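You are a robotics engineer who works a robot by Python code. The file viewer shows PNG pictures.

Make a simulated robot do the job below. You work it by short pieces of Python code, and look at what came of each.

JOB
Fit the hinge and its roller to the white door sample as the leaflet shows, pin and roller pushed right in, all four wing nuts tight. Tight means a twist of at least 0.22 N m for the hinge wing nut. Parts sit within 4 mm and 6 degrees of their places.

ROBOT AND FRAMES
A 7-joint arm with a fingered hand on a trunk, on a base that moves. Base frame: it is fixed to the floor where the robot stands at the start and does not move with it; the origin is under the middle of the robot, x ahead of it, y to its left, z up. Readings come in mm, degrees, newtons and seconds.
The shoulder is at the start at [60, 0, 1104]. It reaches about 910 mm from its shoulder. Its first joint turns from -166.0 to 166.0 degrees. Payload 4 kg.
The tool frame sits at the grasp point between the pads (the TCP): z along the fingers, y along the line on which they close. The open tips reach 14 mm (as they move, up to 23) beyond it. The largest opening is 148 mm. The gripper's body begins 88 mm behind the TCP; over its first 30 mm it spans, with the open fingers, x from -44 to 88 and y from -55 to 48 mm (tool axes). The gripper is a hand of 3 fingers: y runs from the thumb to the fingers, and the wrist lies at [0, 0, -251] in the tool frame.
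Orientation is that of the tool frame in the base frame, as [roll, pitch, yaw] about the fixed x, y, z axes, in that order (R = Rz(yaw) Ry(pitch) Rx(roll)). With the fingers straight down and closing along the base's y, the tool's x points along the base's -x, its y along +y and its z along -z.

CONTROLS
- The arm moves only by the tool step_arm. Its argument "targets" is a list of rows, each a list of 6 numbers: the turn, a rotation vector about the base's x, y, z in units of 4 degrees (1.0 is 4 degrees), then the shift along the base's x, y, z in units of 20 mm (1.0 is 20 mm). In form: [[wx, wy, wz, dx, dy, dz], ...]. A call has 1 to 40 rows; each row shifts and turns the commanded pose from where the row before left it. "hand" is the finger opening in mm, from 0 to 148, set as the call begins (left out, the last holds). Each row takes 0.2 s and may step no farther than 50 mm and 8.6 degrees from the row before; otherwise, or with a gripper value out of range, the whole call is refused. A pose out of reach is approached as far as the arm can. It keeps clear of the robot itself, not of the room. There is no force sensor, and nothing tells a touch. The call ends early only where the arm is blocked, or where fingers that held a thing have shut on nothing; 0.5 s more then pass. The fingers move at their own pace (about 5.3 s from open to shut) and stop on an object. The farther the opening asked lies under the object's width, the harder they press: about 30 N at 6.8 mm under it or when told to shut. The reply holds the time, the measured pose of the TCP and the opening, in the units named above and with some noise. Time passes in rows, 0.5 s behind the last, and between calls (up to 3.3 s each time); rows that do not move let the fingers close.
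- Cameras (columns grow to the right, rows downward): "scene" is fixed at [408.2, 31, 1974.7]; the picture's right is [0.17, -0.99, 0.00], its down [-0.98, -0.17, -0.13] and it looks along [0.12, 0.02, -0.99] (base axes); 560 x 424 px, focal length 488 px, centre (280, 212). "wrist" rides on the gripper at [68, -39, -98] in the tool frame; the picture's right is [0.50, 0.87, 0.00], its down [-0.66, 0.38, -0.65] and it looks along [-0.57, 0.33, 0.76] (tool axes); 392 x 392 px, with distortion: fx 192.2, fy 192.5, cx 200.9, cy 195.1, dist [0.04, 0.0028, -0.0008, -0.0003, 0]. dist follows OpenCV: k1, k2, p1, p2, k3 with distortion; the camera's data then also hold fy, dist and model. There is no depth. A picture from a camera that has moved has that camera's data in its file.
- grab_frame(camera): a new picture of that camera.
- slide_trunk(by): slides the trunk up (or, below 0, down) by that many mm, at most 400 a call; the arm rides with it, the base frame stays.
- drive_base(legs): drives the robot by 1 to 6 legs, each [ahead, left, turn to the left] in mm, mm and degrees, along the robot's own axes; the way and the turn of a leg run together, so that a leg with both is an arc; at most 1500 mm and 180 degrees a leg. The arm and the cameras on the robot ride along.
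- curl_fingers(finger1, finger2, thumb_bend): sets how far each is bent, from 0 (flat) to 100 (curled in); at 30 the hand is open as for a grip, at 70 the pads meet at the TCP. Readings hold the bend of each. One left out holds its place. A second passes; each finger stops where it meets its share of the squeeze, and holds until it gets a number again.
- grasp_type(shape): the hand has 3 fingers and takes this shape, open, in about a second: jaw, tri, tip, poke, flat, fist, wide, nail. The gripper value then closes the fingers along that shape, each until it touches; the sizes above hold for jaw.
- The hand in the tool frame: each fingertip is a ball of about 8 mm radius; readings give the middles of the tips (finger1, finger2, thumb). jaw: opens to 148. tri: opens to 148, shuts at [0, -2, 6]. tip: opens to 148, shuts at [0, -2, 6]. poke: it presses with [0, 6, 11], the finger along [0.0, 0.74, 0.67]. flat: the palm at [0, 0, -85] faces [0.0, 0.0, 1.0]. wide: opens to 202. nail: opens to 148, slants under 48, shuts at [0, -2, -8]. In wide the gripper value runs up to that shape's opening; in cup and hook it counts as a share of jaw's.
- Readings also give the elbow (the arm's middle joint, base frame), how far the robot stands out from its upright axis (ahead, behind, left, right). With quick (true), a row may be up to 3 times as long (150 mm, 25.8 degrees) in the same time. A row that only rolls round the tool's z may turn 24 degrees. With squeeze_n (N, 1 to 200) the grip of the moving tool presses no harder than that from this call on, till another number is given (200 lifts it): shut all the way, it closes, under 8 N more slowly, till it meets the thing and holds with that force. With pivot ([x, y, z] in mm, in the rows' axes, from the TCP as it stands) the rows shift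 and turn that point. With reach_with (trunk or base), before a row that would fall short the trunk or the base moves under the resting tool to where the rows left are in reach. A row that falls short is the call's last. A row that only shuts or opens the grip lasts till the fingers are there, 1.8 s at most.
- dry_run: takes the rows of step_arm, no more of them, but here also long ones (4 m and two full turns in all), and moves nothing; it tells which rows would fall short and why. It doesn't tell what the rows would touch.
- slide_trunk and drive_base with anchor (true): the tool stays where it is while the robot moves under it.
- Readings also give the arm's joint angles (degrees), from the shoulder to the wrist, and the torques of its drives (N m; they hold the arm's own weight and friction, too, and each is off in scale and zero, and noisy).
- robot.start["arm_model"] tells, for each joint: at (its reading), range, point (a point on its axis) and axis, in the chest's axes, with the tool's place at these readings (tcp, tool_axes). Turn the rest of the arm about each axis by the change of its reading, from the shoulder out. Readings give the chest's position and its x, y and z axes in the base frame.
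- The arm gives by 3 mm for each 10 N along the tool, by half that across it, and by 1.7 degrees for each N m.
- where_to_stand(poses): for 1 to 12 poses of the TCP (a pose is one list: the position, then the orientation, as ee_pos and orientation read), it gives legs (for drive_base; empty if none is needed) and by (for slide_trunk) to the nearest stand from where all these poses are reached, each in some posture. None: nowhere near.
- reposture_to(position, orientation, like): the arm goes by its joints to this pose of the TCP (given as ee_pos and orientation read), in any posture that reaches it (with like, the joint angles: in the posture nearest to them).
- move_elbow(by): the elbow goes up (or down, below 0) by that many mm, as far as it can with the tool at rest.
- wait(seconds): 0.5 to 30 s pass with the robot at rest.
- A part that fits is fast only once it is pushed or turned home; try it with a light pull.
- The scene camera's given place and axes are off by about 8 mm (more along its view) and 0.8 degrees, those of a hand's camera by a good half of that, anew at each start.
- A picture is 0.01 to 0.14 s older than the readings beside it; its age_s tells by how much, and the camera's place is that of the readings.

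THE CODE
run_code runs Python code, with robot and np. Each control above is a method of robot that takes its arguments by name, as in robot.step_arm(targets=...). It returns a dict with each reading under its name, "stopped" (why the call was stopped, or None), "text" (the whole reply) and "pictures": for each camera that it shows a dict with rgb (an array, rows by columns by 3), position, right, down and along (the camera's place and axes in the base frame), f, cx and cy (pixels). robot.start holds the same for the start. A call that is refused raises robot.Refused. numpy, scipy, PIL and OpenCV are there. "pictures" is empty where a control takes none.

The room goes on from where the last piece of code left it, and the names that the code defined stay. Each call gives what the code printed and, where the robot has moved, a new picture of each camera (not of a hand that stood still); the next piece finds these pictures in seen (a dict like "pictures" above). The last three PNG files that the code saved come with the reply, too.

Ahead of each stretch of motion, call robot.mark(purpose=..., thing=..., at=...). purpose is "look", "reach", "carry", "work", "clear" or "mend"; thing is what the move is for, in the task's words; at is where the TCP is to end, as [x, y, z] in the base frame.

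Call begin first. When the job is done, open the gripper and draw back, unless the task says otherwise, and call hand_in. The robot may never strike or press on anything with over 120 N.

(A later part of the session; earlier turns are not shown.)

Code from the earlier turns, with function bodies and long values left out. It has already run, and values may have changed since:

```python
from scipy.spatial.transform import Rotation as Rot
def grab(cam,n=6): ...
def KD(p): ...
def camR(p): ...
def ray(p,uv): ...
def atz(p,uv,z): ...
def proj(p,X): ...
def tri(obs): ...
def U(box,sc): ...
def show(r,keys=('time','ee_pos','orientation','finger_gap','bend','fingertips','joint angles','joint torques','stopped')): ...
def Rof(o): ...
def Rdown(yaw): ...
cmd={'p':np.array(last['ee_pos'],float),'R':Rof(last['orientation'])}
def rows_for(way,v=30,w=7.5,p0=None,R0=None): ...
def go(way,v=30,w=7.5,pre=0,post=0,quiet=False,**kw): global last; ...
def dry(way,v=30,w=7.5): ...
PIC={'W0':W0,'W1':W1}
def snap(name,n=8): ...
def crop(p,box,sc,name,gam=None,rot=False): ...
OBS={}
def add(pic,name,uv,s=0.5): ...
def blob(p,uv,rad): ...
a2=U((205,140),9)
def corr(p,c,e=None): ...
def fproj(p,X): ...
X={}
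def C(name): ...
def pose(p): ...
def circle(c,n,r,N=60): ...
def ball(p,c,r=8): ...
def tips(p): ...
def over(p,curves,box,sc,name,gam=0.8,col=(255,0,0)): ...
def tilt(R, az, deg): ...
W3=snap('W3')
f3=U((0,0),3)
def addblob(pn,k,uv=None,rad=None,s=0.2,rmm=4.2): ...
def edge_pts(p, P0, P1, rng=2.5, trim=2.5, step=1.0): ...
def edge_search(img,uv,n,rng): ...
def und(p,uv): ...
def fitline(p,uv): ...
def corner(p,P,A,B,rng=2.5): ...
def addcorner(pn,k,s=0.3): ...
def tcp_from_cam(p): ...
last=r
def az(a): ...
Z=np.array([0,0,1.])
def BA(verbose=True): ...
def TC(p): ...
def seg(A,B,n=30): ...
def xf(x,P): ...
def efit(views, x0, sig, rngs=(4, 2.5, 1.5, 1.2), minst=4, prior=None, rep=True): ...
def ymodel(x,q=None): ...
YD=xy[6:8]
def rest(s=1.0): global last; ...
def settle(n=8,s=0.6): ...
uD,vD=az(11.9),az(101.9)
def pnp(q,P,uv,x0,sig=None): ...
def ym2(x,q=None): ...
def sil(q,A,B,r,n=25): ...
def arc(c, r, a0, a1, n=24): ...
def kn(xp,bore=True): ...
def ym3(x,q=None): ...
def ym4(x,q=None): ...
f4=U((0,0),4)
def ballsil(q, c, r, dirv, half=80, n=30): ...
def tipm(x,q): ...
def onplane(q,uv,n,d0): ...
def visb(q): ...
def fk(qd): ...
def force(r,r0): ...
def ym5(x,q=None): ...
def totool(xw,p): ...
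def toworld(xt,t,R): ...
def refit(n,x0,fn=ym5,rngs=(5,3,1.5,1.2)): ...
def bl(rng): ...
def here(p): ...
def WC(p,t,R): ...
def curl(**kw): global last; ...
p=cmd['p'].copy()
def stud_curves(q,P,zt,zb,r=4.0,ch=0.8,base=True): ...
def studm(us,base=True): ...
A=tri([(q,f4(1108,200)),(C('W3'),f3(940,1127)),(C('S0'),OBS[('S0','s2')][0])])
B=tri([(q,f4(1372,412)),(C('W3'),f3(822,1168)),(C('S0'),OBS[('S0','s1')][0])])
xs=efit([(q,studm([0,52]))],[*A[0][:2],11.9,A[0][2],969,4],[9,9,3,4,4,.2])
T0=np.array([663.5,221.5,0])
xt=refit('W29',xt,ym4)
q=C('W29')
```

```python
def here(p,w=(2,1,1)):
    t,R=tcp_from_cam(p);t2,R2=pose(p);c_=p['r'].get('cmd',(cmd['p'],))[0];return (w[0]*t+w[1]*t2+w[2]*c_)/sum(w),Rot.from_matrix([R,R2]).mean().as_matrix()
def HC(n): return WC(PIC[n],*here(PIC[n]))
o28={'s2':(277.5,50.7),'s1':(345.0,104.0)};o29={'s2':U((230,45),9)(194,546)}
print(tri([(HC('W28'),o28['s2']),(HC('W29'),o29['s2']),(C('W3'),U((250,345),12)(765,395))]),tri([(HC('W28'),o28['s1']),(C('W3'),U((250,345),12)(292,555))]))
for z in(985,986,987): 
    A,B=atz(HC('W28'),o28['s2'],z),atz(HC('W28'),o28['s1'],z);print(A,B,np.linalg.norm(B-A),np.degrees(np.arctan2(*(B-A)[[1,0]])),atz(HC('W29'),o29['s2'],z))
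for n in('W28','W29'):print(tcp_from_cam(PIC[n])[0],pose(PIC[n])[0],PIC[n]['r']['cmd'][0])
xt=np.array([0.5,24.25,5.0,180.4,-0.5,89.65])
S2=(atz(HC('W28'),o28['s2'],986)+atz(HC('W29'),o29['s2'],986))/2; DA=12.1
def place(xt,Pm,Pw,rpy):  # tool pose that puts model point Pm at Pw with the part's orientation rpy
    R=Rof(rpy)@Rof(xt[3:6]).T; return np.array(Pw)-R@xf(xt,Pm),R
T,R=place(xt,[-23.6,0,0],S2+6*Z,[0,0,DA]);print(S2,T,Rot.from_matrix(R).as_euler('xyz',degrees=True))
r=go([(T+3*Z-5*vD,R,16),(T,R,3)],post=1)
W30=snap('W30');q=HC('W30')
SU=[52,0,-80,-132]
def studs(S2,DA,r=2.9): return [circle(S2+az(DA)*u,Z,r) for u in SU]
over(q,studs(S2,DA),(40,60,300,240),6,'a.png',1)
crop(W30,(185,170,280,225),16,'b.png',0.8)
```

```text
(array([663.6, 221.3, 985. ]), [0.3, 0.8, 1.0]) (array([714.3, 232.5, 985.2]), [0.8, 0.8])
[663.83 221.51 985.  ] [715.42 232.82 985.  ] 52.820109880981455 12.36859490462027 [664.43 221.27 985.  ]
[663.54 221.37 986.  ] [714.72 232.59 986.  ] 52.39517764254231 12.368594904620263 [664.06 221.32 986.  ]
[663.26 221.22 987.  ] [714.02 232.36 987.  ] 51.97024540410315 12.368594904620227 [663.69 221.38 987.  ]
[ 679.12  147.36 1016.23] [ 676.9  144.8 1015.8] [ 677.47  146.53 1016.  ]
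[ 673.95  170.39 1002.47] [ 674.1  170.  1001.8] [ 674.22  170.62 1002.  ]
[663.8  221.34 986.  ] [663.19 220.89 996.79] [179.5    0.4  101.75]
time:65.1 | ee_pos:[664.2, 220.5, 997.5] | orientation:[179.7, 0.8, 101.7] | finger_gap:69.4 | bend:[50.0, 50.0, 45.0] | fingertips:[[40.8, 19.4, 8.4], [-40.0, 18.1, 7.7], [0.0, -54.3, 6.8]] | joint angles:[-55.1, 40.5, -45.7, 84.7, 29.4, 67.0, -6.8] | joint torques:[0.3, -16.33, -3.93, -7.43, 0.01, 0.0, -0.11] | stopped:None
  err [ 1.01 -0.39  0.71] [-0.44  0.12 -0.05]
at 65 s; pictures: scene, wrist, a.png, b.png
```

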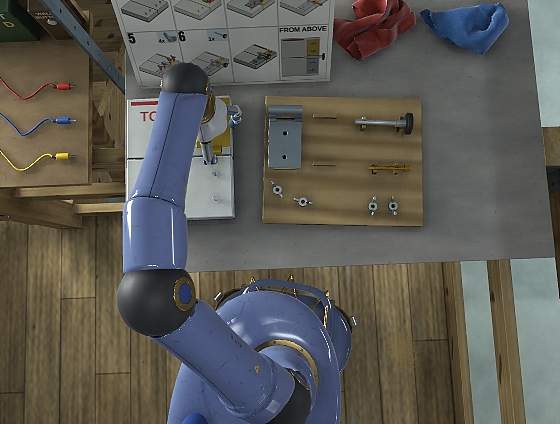

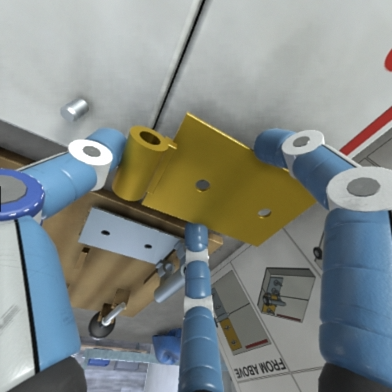

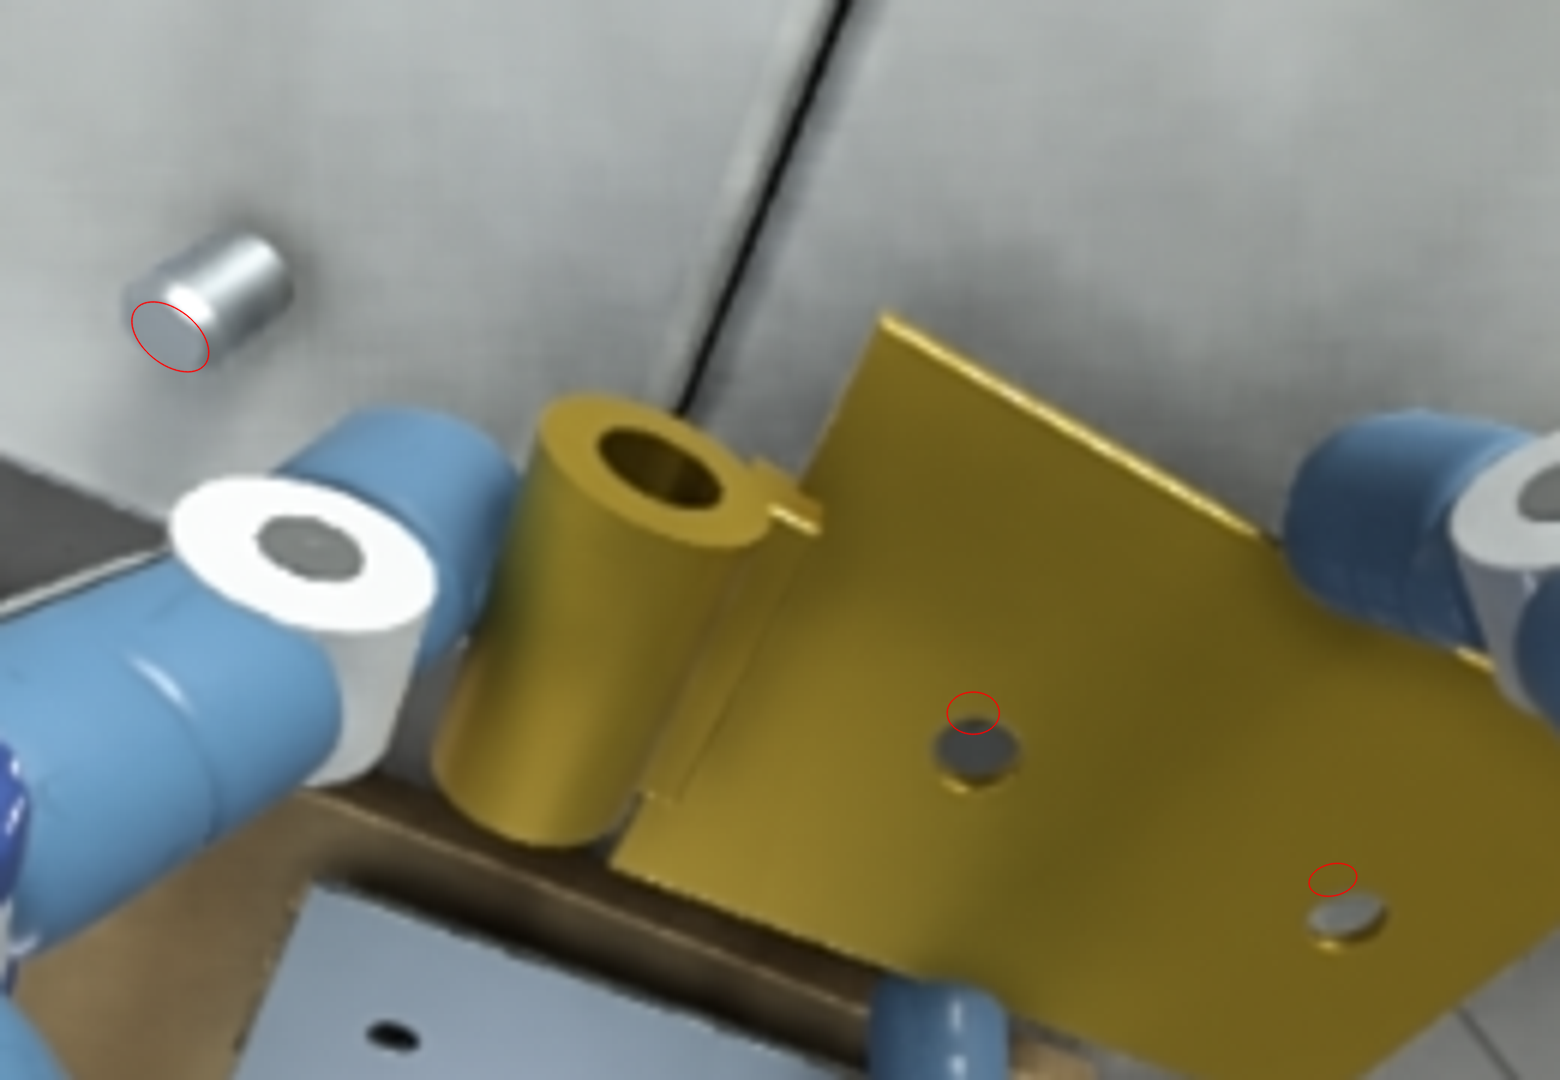

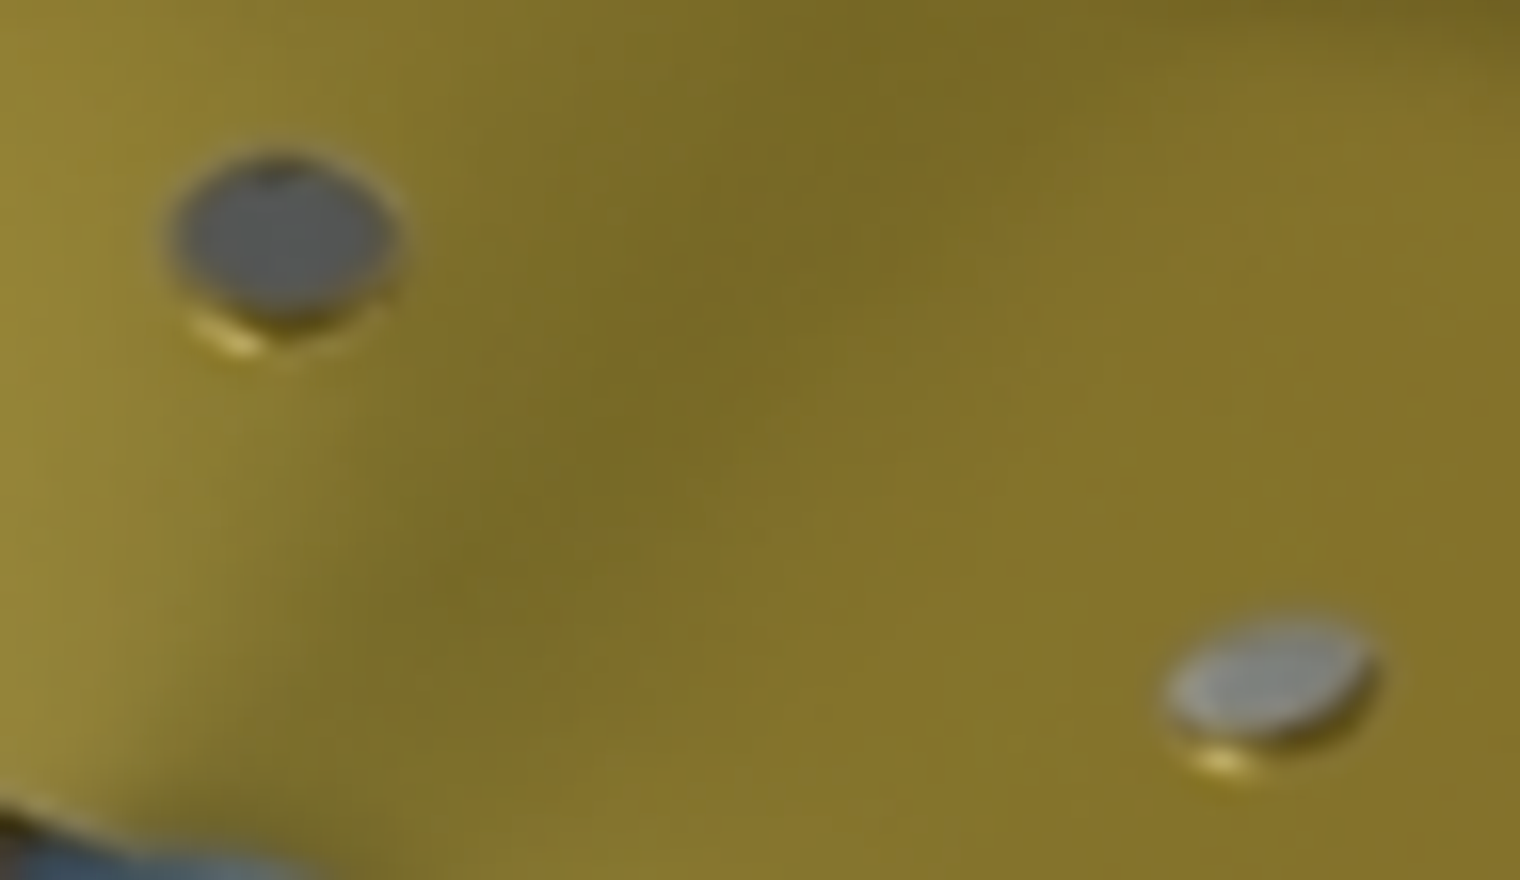

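```python
t,R_=here(W30);print([t+R_@xf(xt,[u,0,0])-(S2+az(DA)*(u+23.6)) for u in(-23.6,28.5)])
r0=last
r=go([(cmd['p']+[-0.4,0.2,-7.5],None,2.5)]);print(force(r,r0))
W31=snap('W31');q=HC('W31');efit([(TC(W31),ym4)],xt,[9]*6)
crop(W31,(150,140,310,250),9,'b.png',0.8)
```

```text
[array([ 0.51, -0.27,  6.37]), array([ 0.52, -0.31,  6.19])]
time:66.5 | ee_pos:[662.0, 219.9, 989.0] | orientation:[179.7, 0.8, 101.7] | finger_gap:69.4 | bend:[50.0, 50.0, 45.0] | fingertips:[[40.8, 19.4, 8.4], [-40.0, 18.1, 7.7], [0.0, -54.3, 6.8]] | joint angles:[-55.0, 40.9, -45.2, 85.6, 29.7, 65.9, -7.0] | joint torques:[0.64, -15.96, -3.89, -7.82, -0.05, 0.09, -0.1] | stopped:None
  err [-0.79 -1.19 -0.29] [-0.44  0.12 -0.05]
[ 0.3  0.3 -0.3]
fit [ -0.14  24.98   5.59 180.52   0.34  88.6 ] sd [0.14 0.12 0.28 0.28 0.16 0.12] px [(np.float64(0.4), 126, 141)]
at 67 s; pictures: scene, wrist, b.png
```

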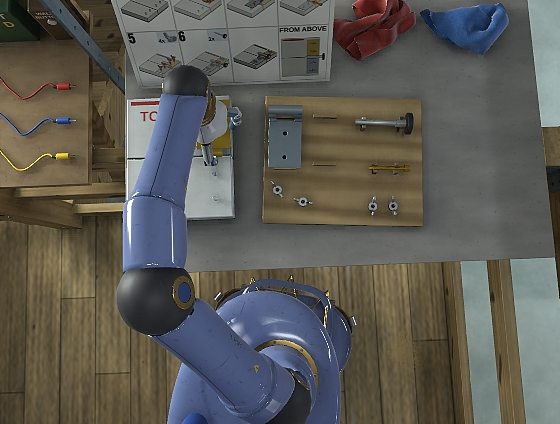

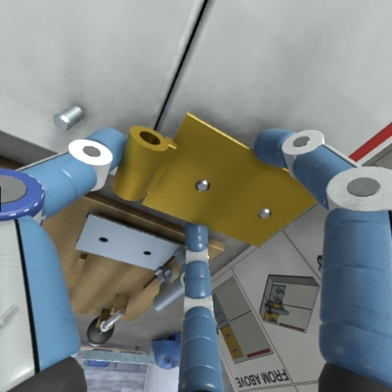

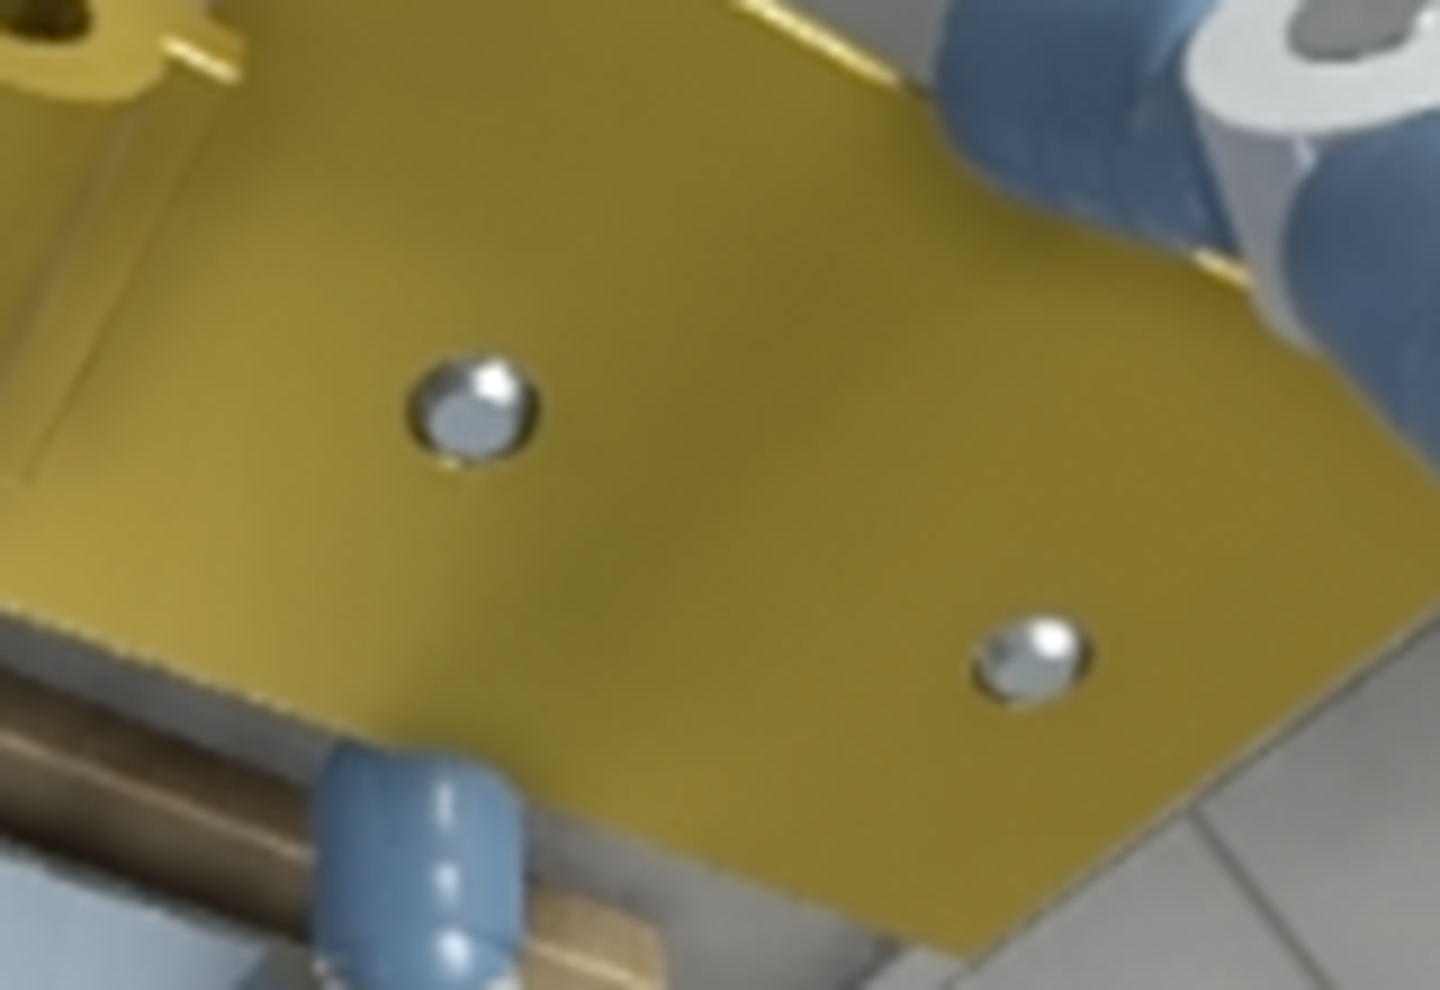

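```python
r=go([(cmd['p']+[0.2,0,-3.8],None,2)]);print(force(r,r0))
robot.mark(purpose='clear',thing='yellow hinge leaf',at=[663,221,985])
r=go([(cmd['p']+[0,0,-0.5],None)],hand=96,post=5);print(force(r,r0))
W32=snap('W32');crop(W32,(40,60,350,270),5,'b.png',0.8)
```

```text
time:67.2 | ee_pos:[662.4, 220.0, 984.6] | orientation:[179.7, 0.8, 101.7] | finger_gap:69.4 | bend:[50.0, 50.0, 45.0] | fingertips:[[40.8, 19.4, 8.4], [-40.0, 18.1, 7.7], [0.0, -54.3, 6.8]] | joint angles:[-54.9, 41.2, -45.0, 85.7, 29.9, 65.5, -7.2] | joint torques:[0.36, -16.9, -3.85, -7.55, 0.01, -0.07, -0.08] | stopped:None
  err [-0.59 -1.09 -0.89] [-0.44  0.12 -0.05]
[-0.3 -0.1 -0.5]
time:69.4 | ee_pos:[662.9, 219.0, 984.8] | orientation:[179.6, 0.7, 101.6] | finger_gap:96.7 | bend:[44.0, 44.0, 44.0] | fingertips:[[47.8, 27.3, 6.5], [-49.4, 28.4, 5.7], [-0.4, -56.0, 5.6]] | joint angles:[-54.9, 41.1, -45.0, 86.0, 29.9, 65.2, -7.3] | joint torques:[0.39, -15.29, -3.96, -6.88, -0.05, 0.01, -0.08] | stopped:None
  err [-0.09 -2.09 -0.19] [-0.32  0.04 -0.15]
[-0.   0.3  1.8]
at 69 s; pictures: scene, wrist, b.png
```

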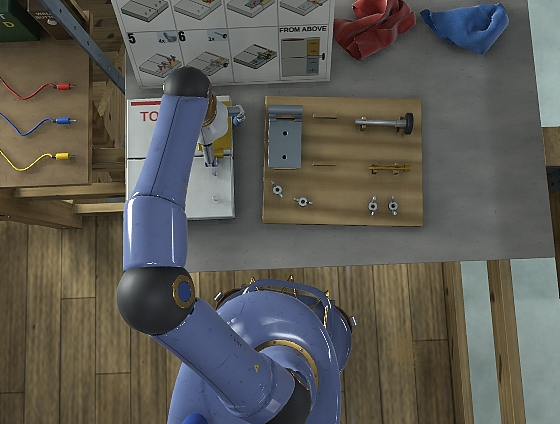

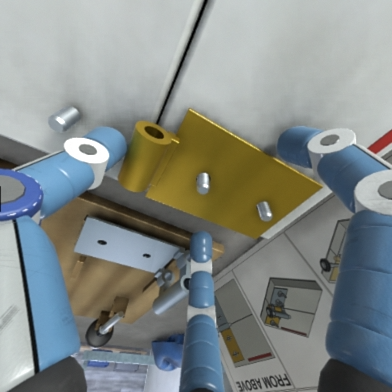

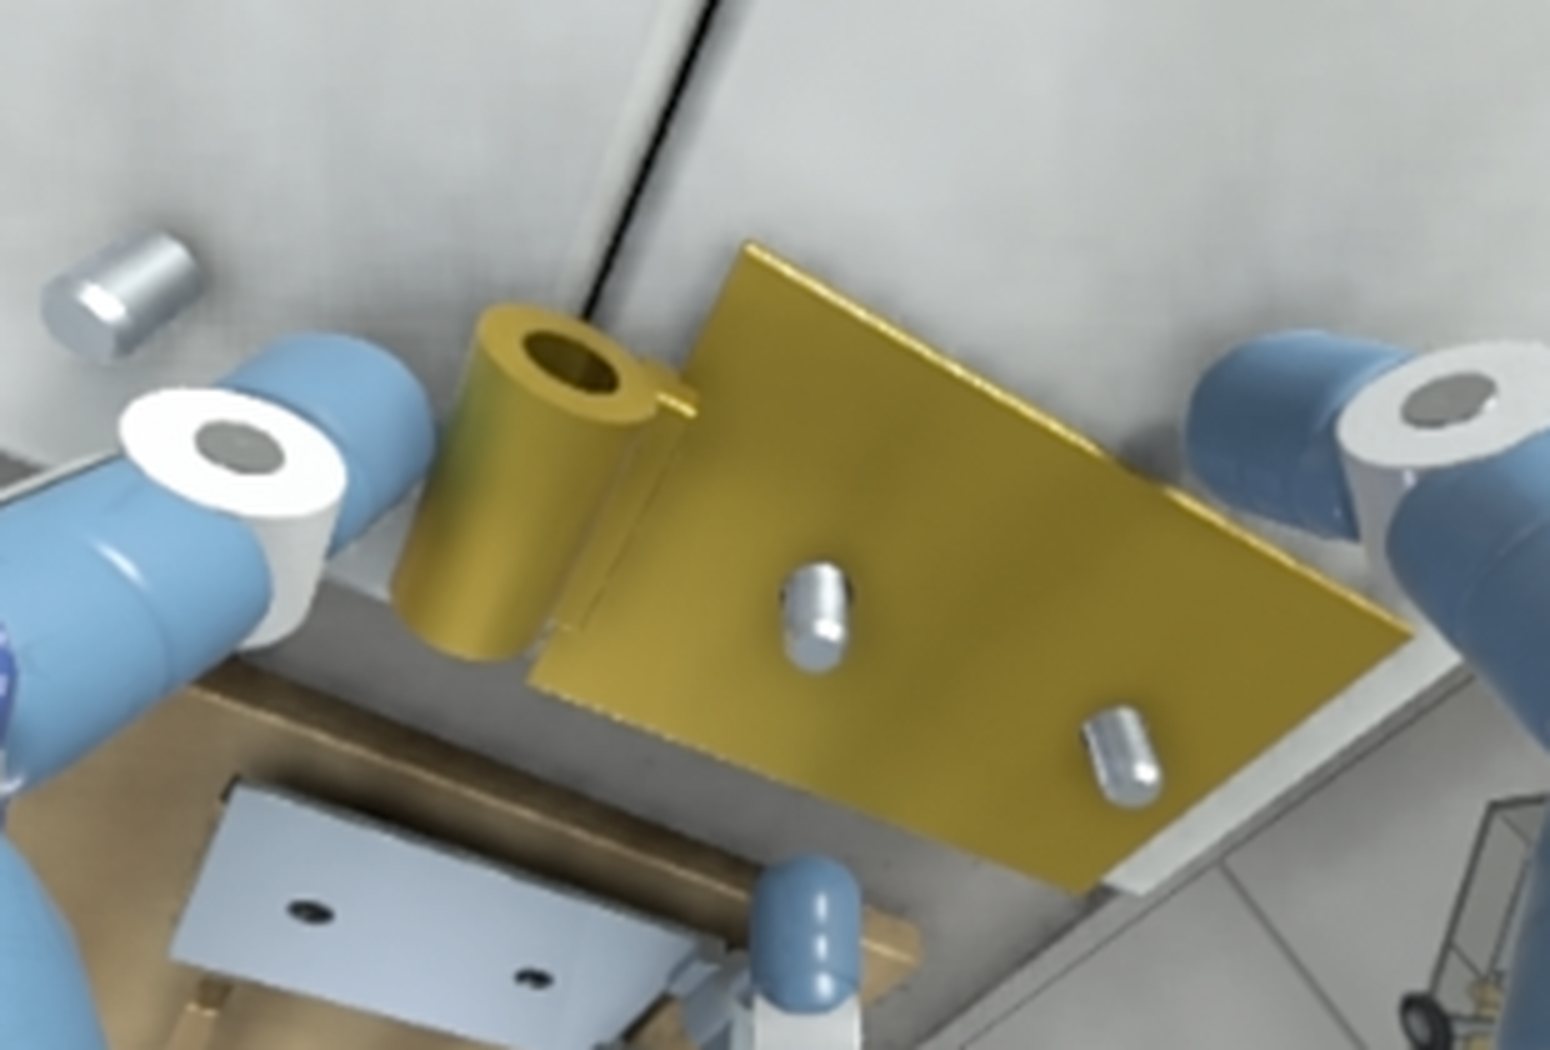

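```python
q=HC('W32');f=U((40,60),5)
YD0=YD.copy()
xY=pnp(q,[[-52.2,35.2,0],[-52.2,-35.2,0],[52.2,-35.2,0],[52.2,35.2,0]],[f(749,239),f(526,683),f(1082,896),f(1414,633)],[*(S2+23.6*uD)[:2],972,0,0,12])
print('stud tips',[atz(q,f(*uv),986) for uv in[(1133,785),(815,650),(80,328)]])
# bores of the grey leaf seen before the board moved
PIC['W12']['r'];
def bore(n,uv,rad): return blob(PIC[n],uv,rad)
tube=[(C('W2'),bore('W2',a2(552,898),4.5)),(C('W5'),bore('W5',f3(656,720),7)),(C('W6'),bore('W6',f4(909,1152),10)),(HC('W12'),bore('W12',f4(1048,1008),11)),(HC('W13'),bore('W13',f4(1071,1110),12)),(C('W3'),f3(557,863))]
kr=[(C('W2'),a2(512,752)),(C('W5'),f3(651,646)),(C('W6'),f4(895,1010)),(HC('W12'),f4(1012,872)),(HC('W13'),f4(1026,939))]
kl=[(C('W2'),a2(778,813)),(C('W5'),f3(774,697)),(C('W6'),f4(1091,1078)),(HC('W12'),f4(1258,923)),(HC('W13'),f4(1289,988))]
gc=(X['gh1']+X['gh2'])/2;gc[2]=949.5;GA=np.degrees(np.arctan2(*(X['gh1']-X['gh2'])[[1,0]]));Bg=np.c_[az(GA),az(GA+90),Z];print(gc,GA)
for o in(tube,kr,kl):
    P,e=tri(o);print(P,e,(P-gc)@Bg)
for k in('g_nr','g_nl'):print((X[k]-gc)@Bg)
print((atz(HC('W13'),f4(1136,893),949.5)-gc)@Bg)
crop(PIC['W13'],(245,200,355,310),9,'a.png',0.8);crop(PIC['W29'],(80,185,230,300),8,'b.png',0.8);crop(W32,(70,205,230,330),8,'c.png',0.8)
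```

```text
pnp [687.38 225.49 971.05  -0.82  -0.03  11.85] 0.54
stud tips [array([711.92, 233.42, 986.  ]), array([662.74, 222.07, 986.  ]), array([585.43, 205.12, 986.  ])]
[679.06  73.42 949.5 ] 8.094280455763514
[750.2  49.3 986.6] [0.8, 0.6, 0.4, 0.7, 1.3, 0.4] [ 67.04 -33.9   37.1 ]
[747.9  47.7 958.2] [0.9, 0.3, 0.8, 0.7, 1.0] [ 64.53 -35.16   8.7 ]
[738.5  98.7 960. ] [0.1, 0.7, 0.8, 0.8, 0.8] [62.41 16.66 10.5 ]
[-48.63 -35.3    0.19]
[-49.18  35.03   0.18]
[ 56.27 -13.85   0.  ]
at 69 s; pictures: a.png, b.png, c.png
```

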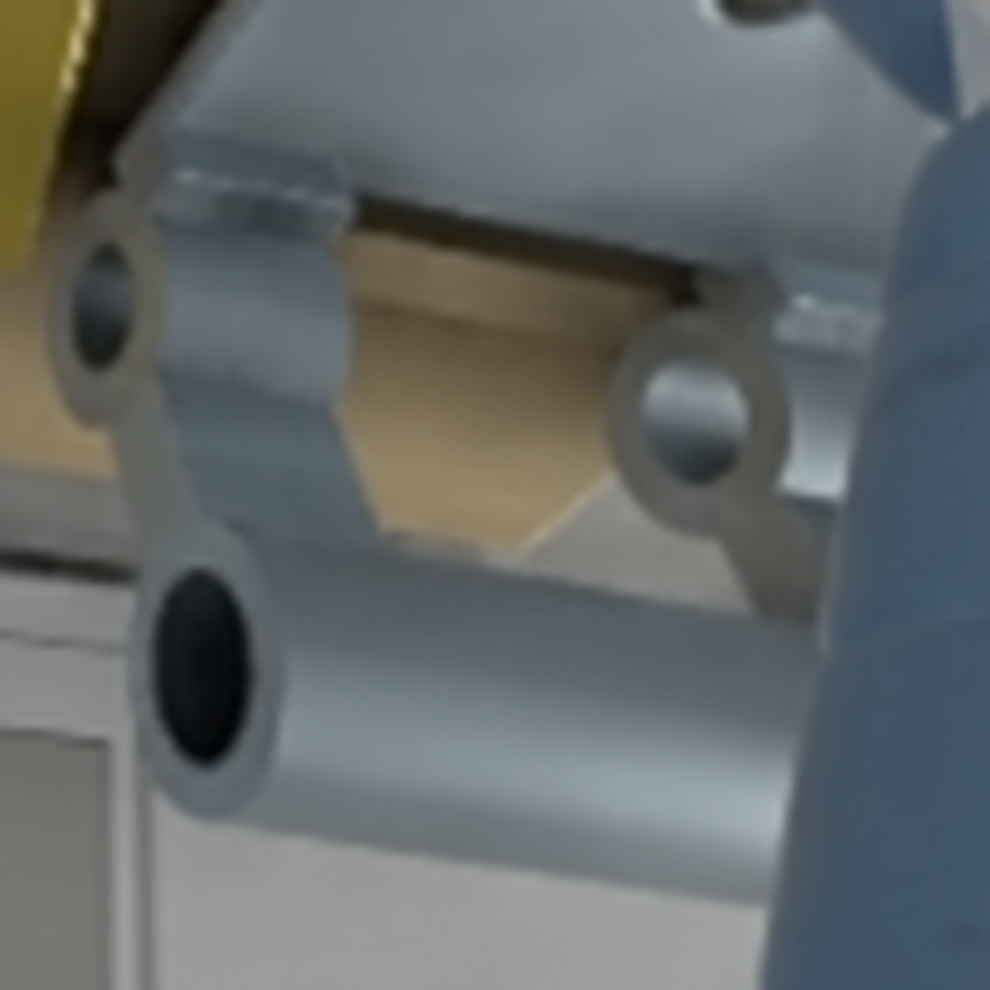

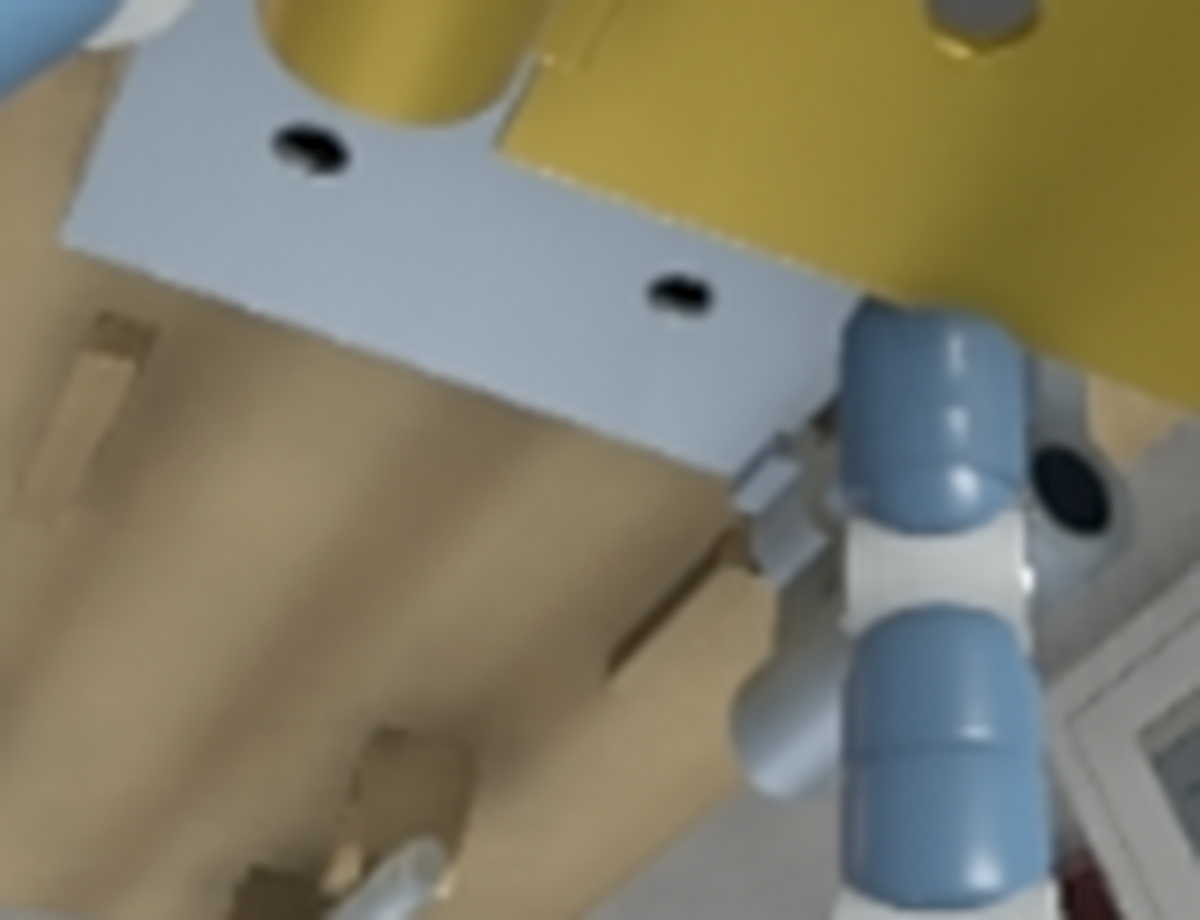

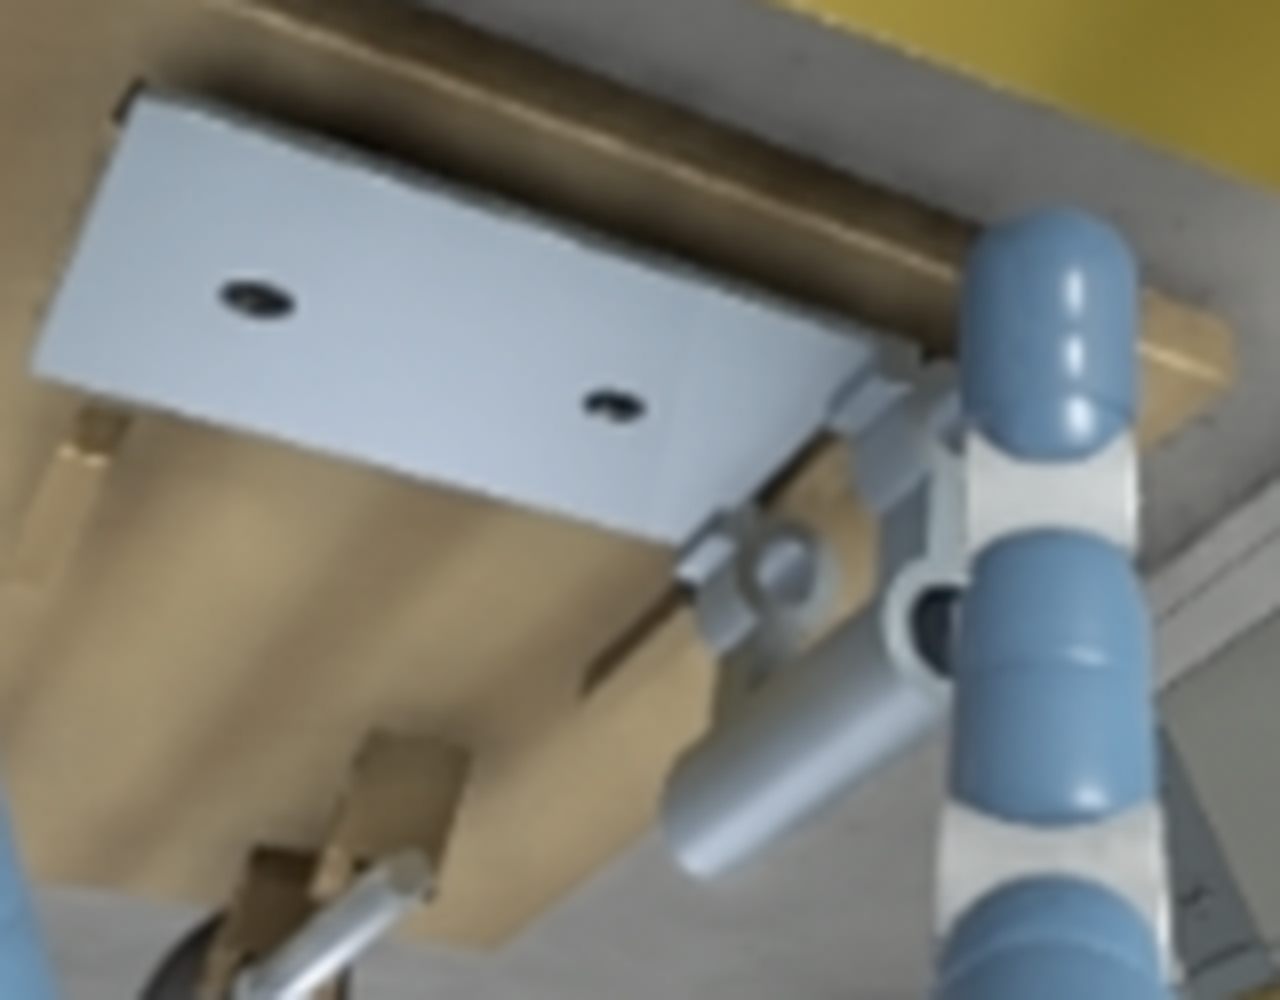

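```python
GW=35.2
def gm(parts):
    def fn(x,q):
        c_={'near':[seg([-50,-GW+2,0],[-50,GW-2,0],30)],'nearL':[seg([-50,14,0],[-50,GW-2,0],12)],'left':[seg([-48,GW,0],[25,GW,0],40)],'right':[seg([-48,-GW,0],[28,-GW,0],40)],'holes':[circle([u,0,0],Z,4.6,30) for u in(-26,26)]}
        return [xf(x,k) for p_ in parts for k in c_[p_]]
    return fn
xg=efit([(HC(n),gm(['near','right','holes'])) for n in('W30','W31','W32')]+[(HC('W23'),gm(['right','holes']))],[674,72,949.5,0,0,8.2],[9,9,.3,.1,.1,3])
gg=xg[:3]+23*az(xg[5]);gg[2]=952.3
robot.mark(purpose='reach',thing='grey hinge leaf',at=gg.round().tolist())
p=cmd['p'].copy()
r=go([(p+14*Z-1.5*uD,None),(p+[0,-10,31],None),([gg[0],gg[1]+12,1018],Rdown(xg[5]+90)),([gg[0],gg[1],1004],None)])
r=curl(thumb_bend=30);r0=r
W33=snap('W33');q=TC(W33)
G1=gm(['nearL','left','right','holes'])
xt=efit([(q,G1)],totool(xg,W33),[9,9,.7,.3,.3,3],rngs=(2.5,1.5,1.2))
over(q,G1(xt,q)+[ball(q,np.array(c_)+[0,0,52]) for c_ in last['fingertips']],(0,0,392,300),4,'a.png')
```

```text
fit [676.98  73.56 950.1   -0.28   0.7    8.53] sd [0.06 0.03 0.09 0.17 0.12 0.07] px [(np.float64(0.33), 130, 130), (np.float64(0.46), 130, 130), (np.float64(0.39), 130, 130), (np.float64(0.45), 58, 100)]
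time:71.5 | ee_pos:[700.8, 77.5, 1005.1] | orientation:[179.7, 0.3, 98.5] | finger_gap:96.7 | bend:[44.0, 44.0, 44.0] | fingertips:[[47.8, 27.3, 6.5], [-49.4, 28.4, 5.7], [-0.4, -56.0, 5.6]] | joint angles:[-40.1, 39.7, -47.9, 85.9, 30.4, 67.9, -21.3] | joint torques:[0.25, -14.39, -3.59, -7.4, -0.07, 0.07, -0.04] | stopped:None
  err [1.07 0.53 1.1 ] [-0.25 -0.34 -0.03]
time:72.7 | ee_pos:[700.9, 77.9, 1005.2] | orientation:[179.8, 0.4, 98.4] | finger_gap:102.2 | bend:[44.0, 44.0, 33.0] | fingertips:[[47.8, 27.3, 6.5], [-49.4, 28.4, 5.7], [0.5, -79.0, 6.9]] | joint angles:[-40.2, 39.7, -47.9, 85.9, 30.4, 67.9, -21.2] | joint torques:[0.39, -14.79, -3.71, -6.9, -0.03, 0.02, -0.07] | stopped:None
fit [  -0.78  -24.63   56.44 -181.33   -0.39   89.61] sd [0.09 0.09 0.26 0.28 0.35 0.14] px [(np.float64(0.25), 152, 152)]
at 73 s; pictures: scene, wrist, a.png
```

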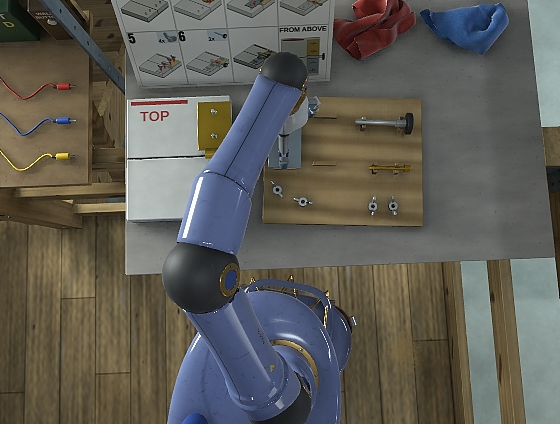

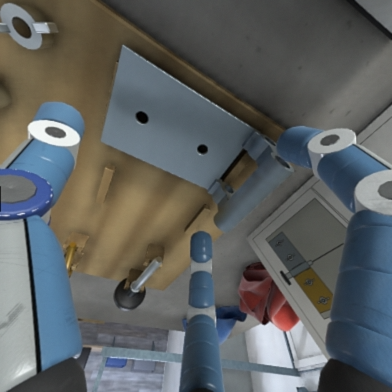

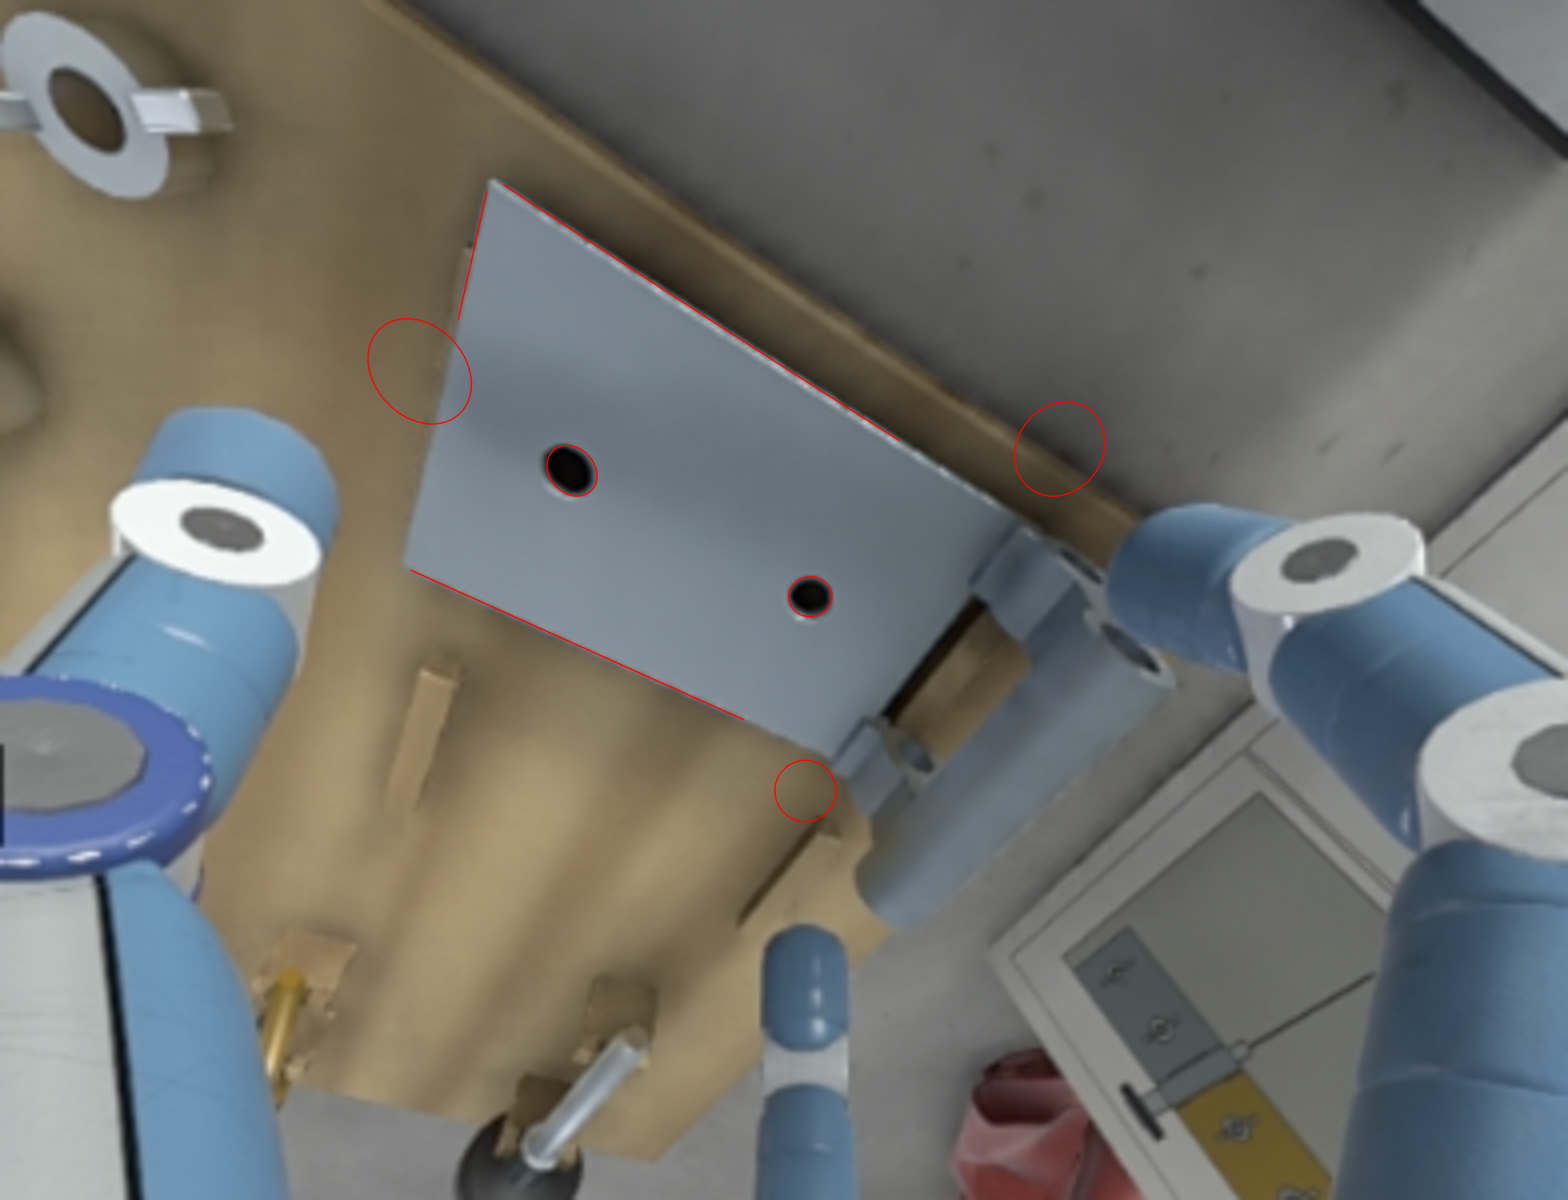

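```python
uG=az(8.7);p=cmd['p']-3.3*uG-0.3*az(98.7)
r=go([(p-10*Z,Rdown(98.7)),(p-36*Z,None,14)]);r0=r
W34=snap('W34');q=TC(W34)
xt=efit([(q,G1)],xt+[0,3.3,-36,0,0,0],[9,9,1,.3,.3,3],rngs=(2.5,1.5,1.2))
over(q,G1(xt,q)+[ball(q,np.array(c_)+[0,0,16]) for c_ in last['fingertips']],(0,0,392,300),4,'a.png')
```

```text
time:73.7 | ee_pos:[695.5, 75.2, 967.0] | orientation:[179.9, 0.4, 98.4] | finger_gap:105.7 | bend:[44.0, 44.0, 32.0] | fingertips:[[47.8, 27.3, 6.5], [-49.4, 28.4, 5.7], [0.3, -84.2, 6.7]] | joint angles:[-39.5, 41.4, -45.9, 89.9, 31.9, 62.4, -22.7] | joint torques:[0.34, -15.59, -3.78, -6.36, -0.04, -0.02, -0.09] | stopped:None
  err [-1.01 -0.98 -1.  ] [-0.38 -0.16 -0.3 ]
fit [  -0.02  -19.54   18.3  -181.21   -0.25   89.56] sd [0.07 0.07 0.16 0.16 0.2  0.1 ] px [(np.float64(0.27), 152, 152)]
at 74 s; pictures: scene, wrist, a.png
```

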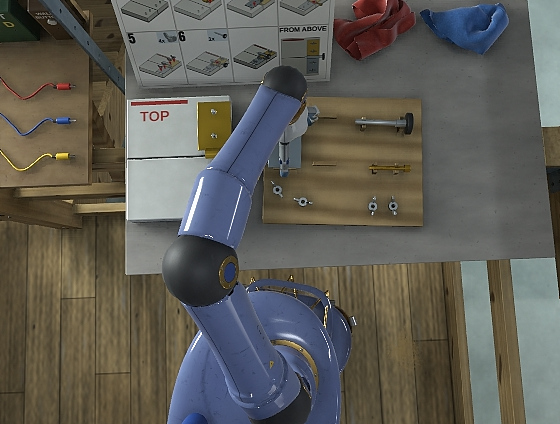

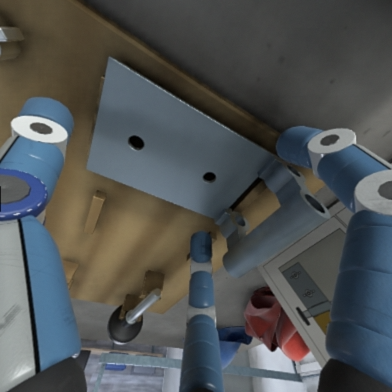

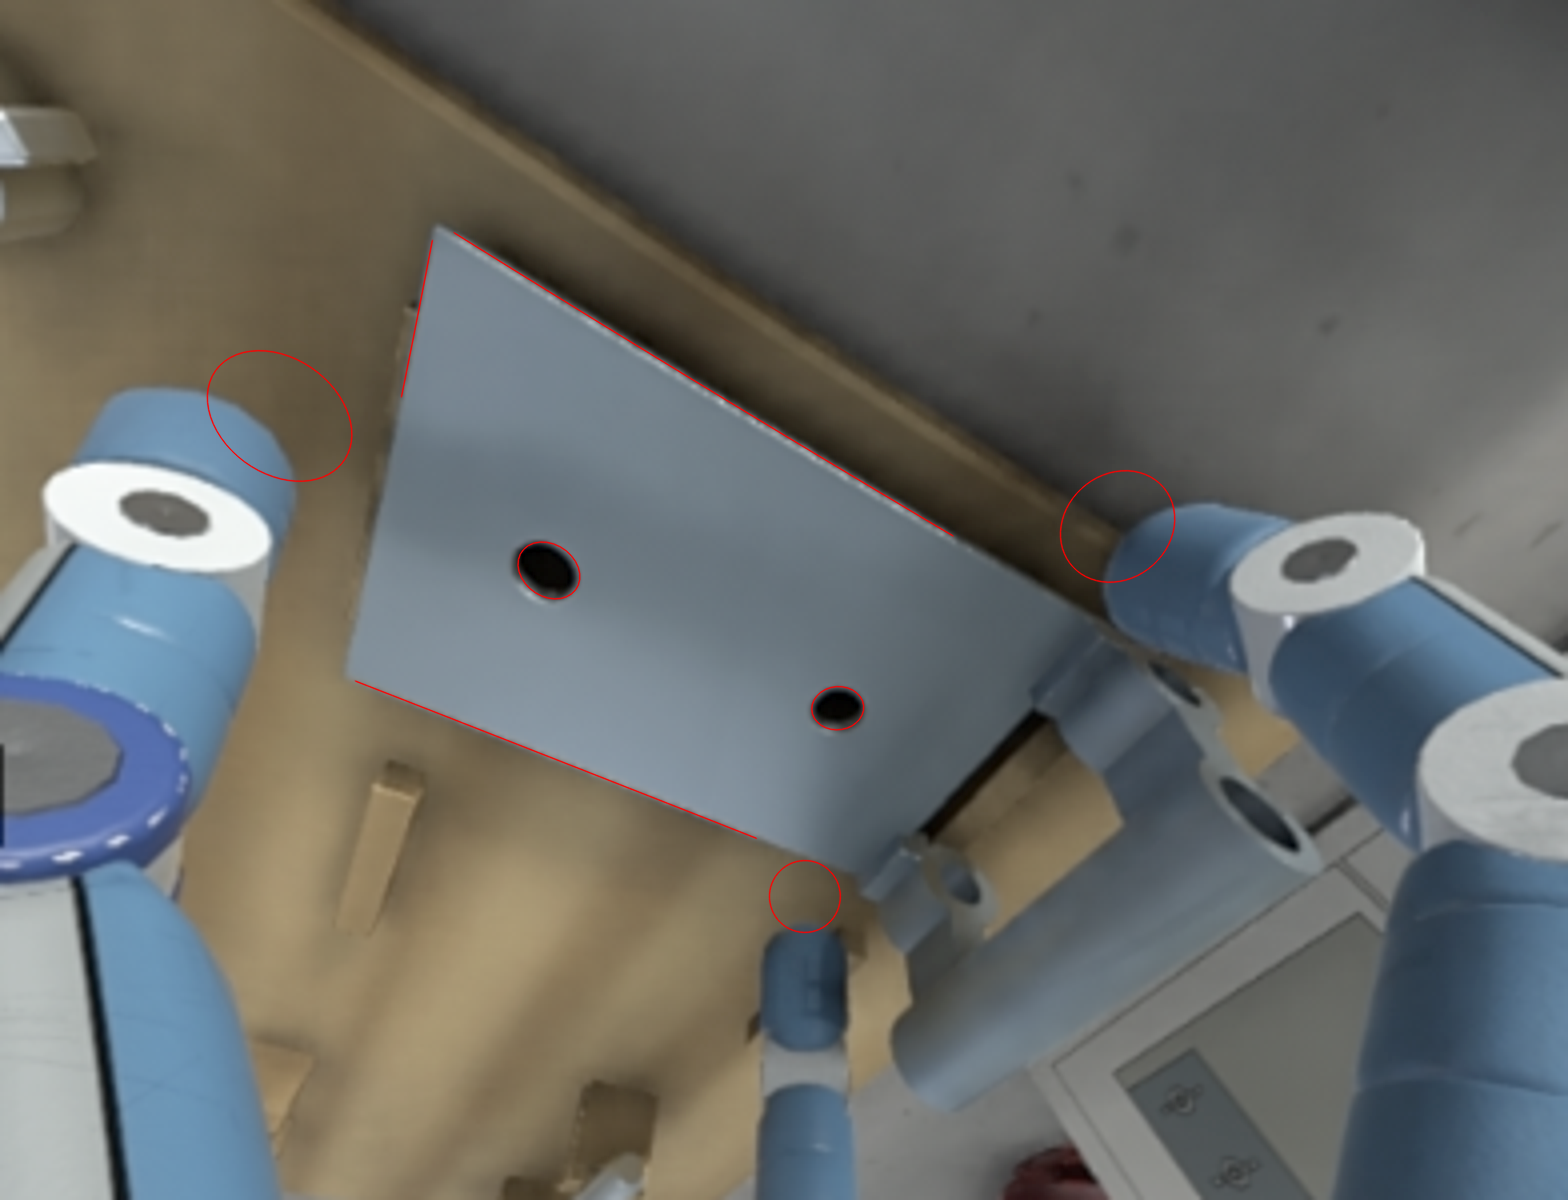

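```python
p=cmd['p']+3.6*uG
r=go([(p-8*Z,None),(p-16.2*Z,None,4.2)]);print(force(r,r0))
xt=refit('W35',xt+[0,-4,-15.5,0,0,0],G1,(2.5,1.5,1.2))
r=curl(finger1=62,finger2=62);print(force(r,r0))
settle(3);print(force(last,r0))
xt=refit('W36',xt+[0,-3,0,0,0,0],G1)
```

```text
time:74.8 | ee_pos:[701.2, 76.6, 951.5] | orientation:[179.9, 0.4, 98.4] | finger_gap:106.8 | bend:[44.0, 44.0, 30.0] | fingertips:[[47.8, 27.3, 6.5], [-49.4, 28.4, 5.7], [-0.3, -83.7, 5.7]] | joint angles:[-38.5, 43.2, -44.6, 89.3, 32.9, 61.1, -23.1] | joint torques:[0.33, -15.55, -4.08, -6.22, -0.02, -0.06, -0.11] | stopped:None
  err [ 1.13 -0.12 -0.3 ] [-0.38 -0.16 -0.3 ]
[-0.2  0.   0.1]
fit [  -0.03  -24.91    2.67 -180.87    0.01   89.32] sd [0.06 0.07 0.12 0.13 0.21 0.11] px [(np.float64(0.26), 150, 152)]
time:76.1 | ee_pos:[702.1, 77.3, 954.6] | orientation:[179.5, 0.5, 98.6] | finger_gap:104.1 | bend:[47.0, 51.0, 30.0] | fingertips:[[44.3, 23.4, 7.2], [-36.9, 21.3, 9.0], [0.0, -87.6, 5.2]] | joint angles:[-38.5, 43.0, -44.7, 89.2, 32.8, 61.1, -23.2] | joint torques:[0.47, -12.33, -2.67, -1.91, -0.47, 0.82, -0.06] | stopped:None
[3.8 1.2 8.1]
time:76.7 | ee_pos:[702.1, 77.4, 954.6] | finger_gap:102.6 | bend:[47.0, 51.0, 31.0] | fingertips:[[44.3, 23.4, 7.2], [-36.9, 21.3, 9.0], [0.3, -85.3, 4.0]]
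time:77.3 | ee_pos:[702.1, 77.4, 954.6] | finger_gap:102.3 | bend:[47.0, 51.0, 32.0] | fingertips:[[44.3, 23.4, 7.2], [-36.9, 21.3, 9.0], [0.3, -85.3, 4.0]]
[3.7 1.2 7.9]
fit [   2.68  -28.3     5.01 -180.86   -0.58   89.01] sd [0.06 0.07 0.12 0.13 0.2  0.1 ] px [(np.float64(0.27), 152, 152)]
at 77 s; pictures: scene, wrist, a.png
```

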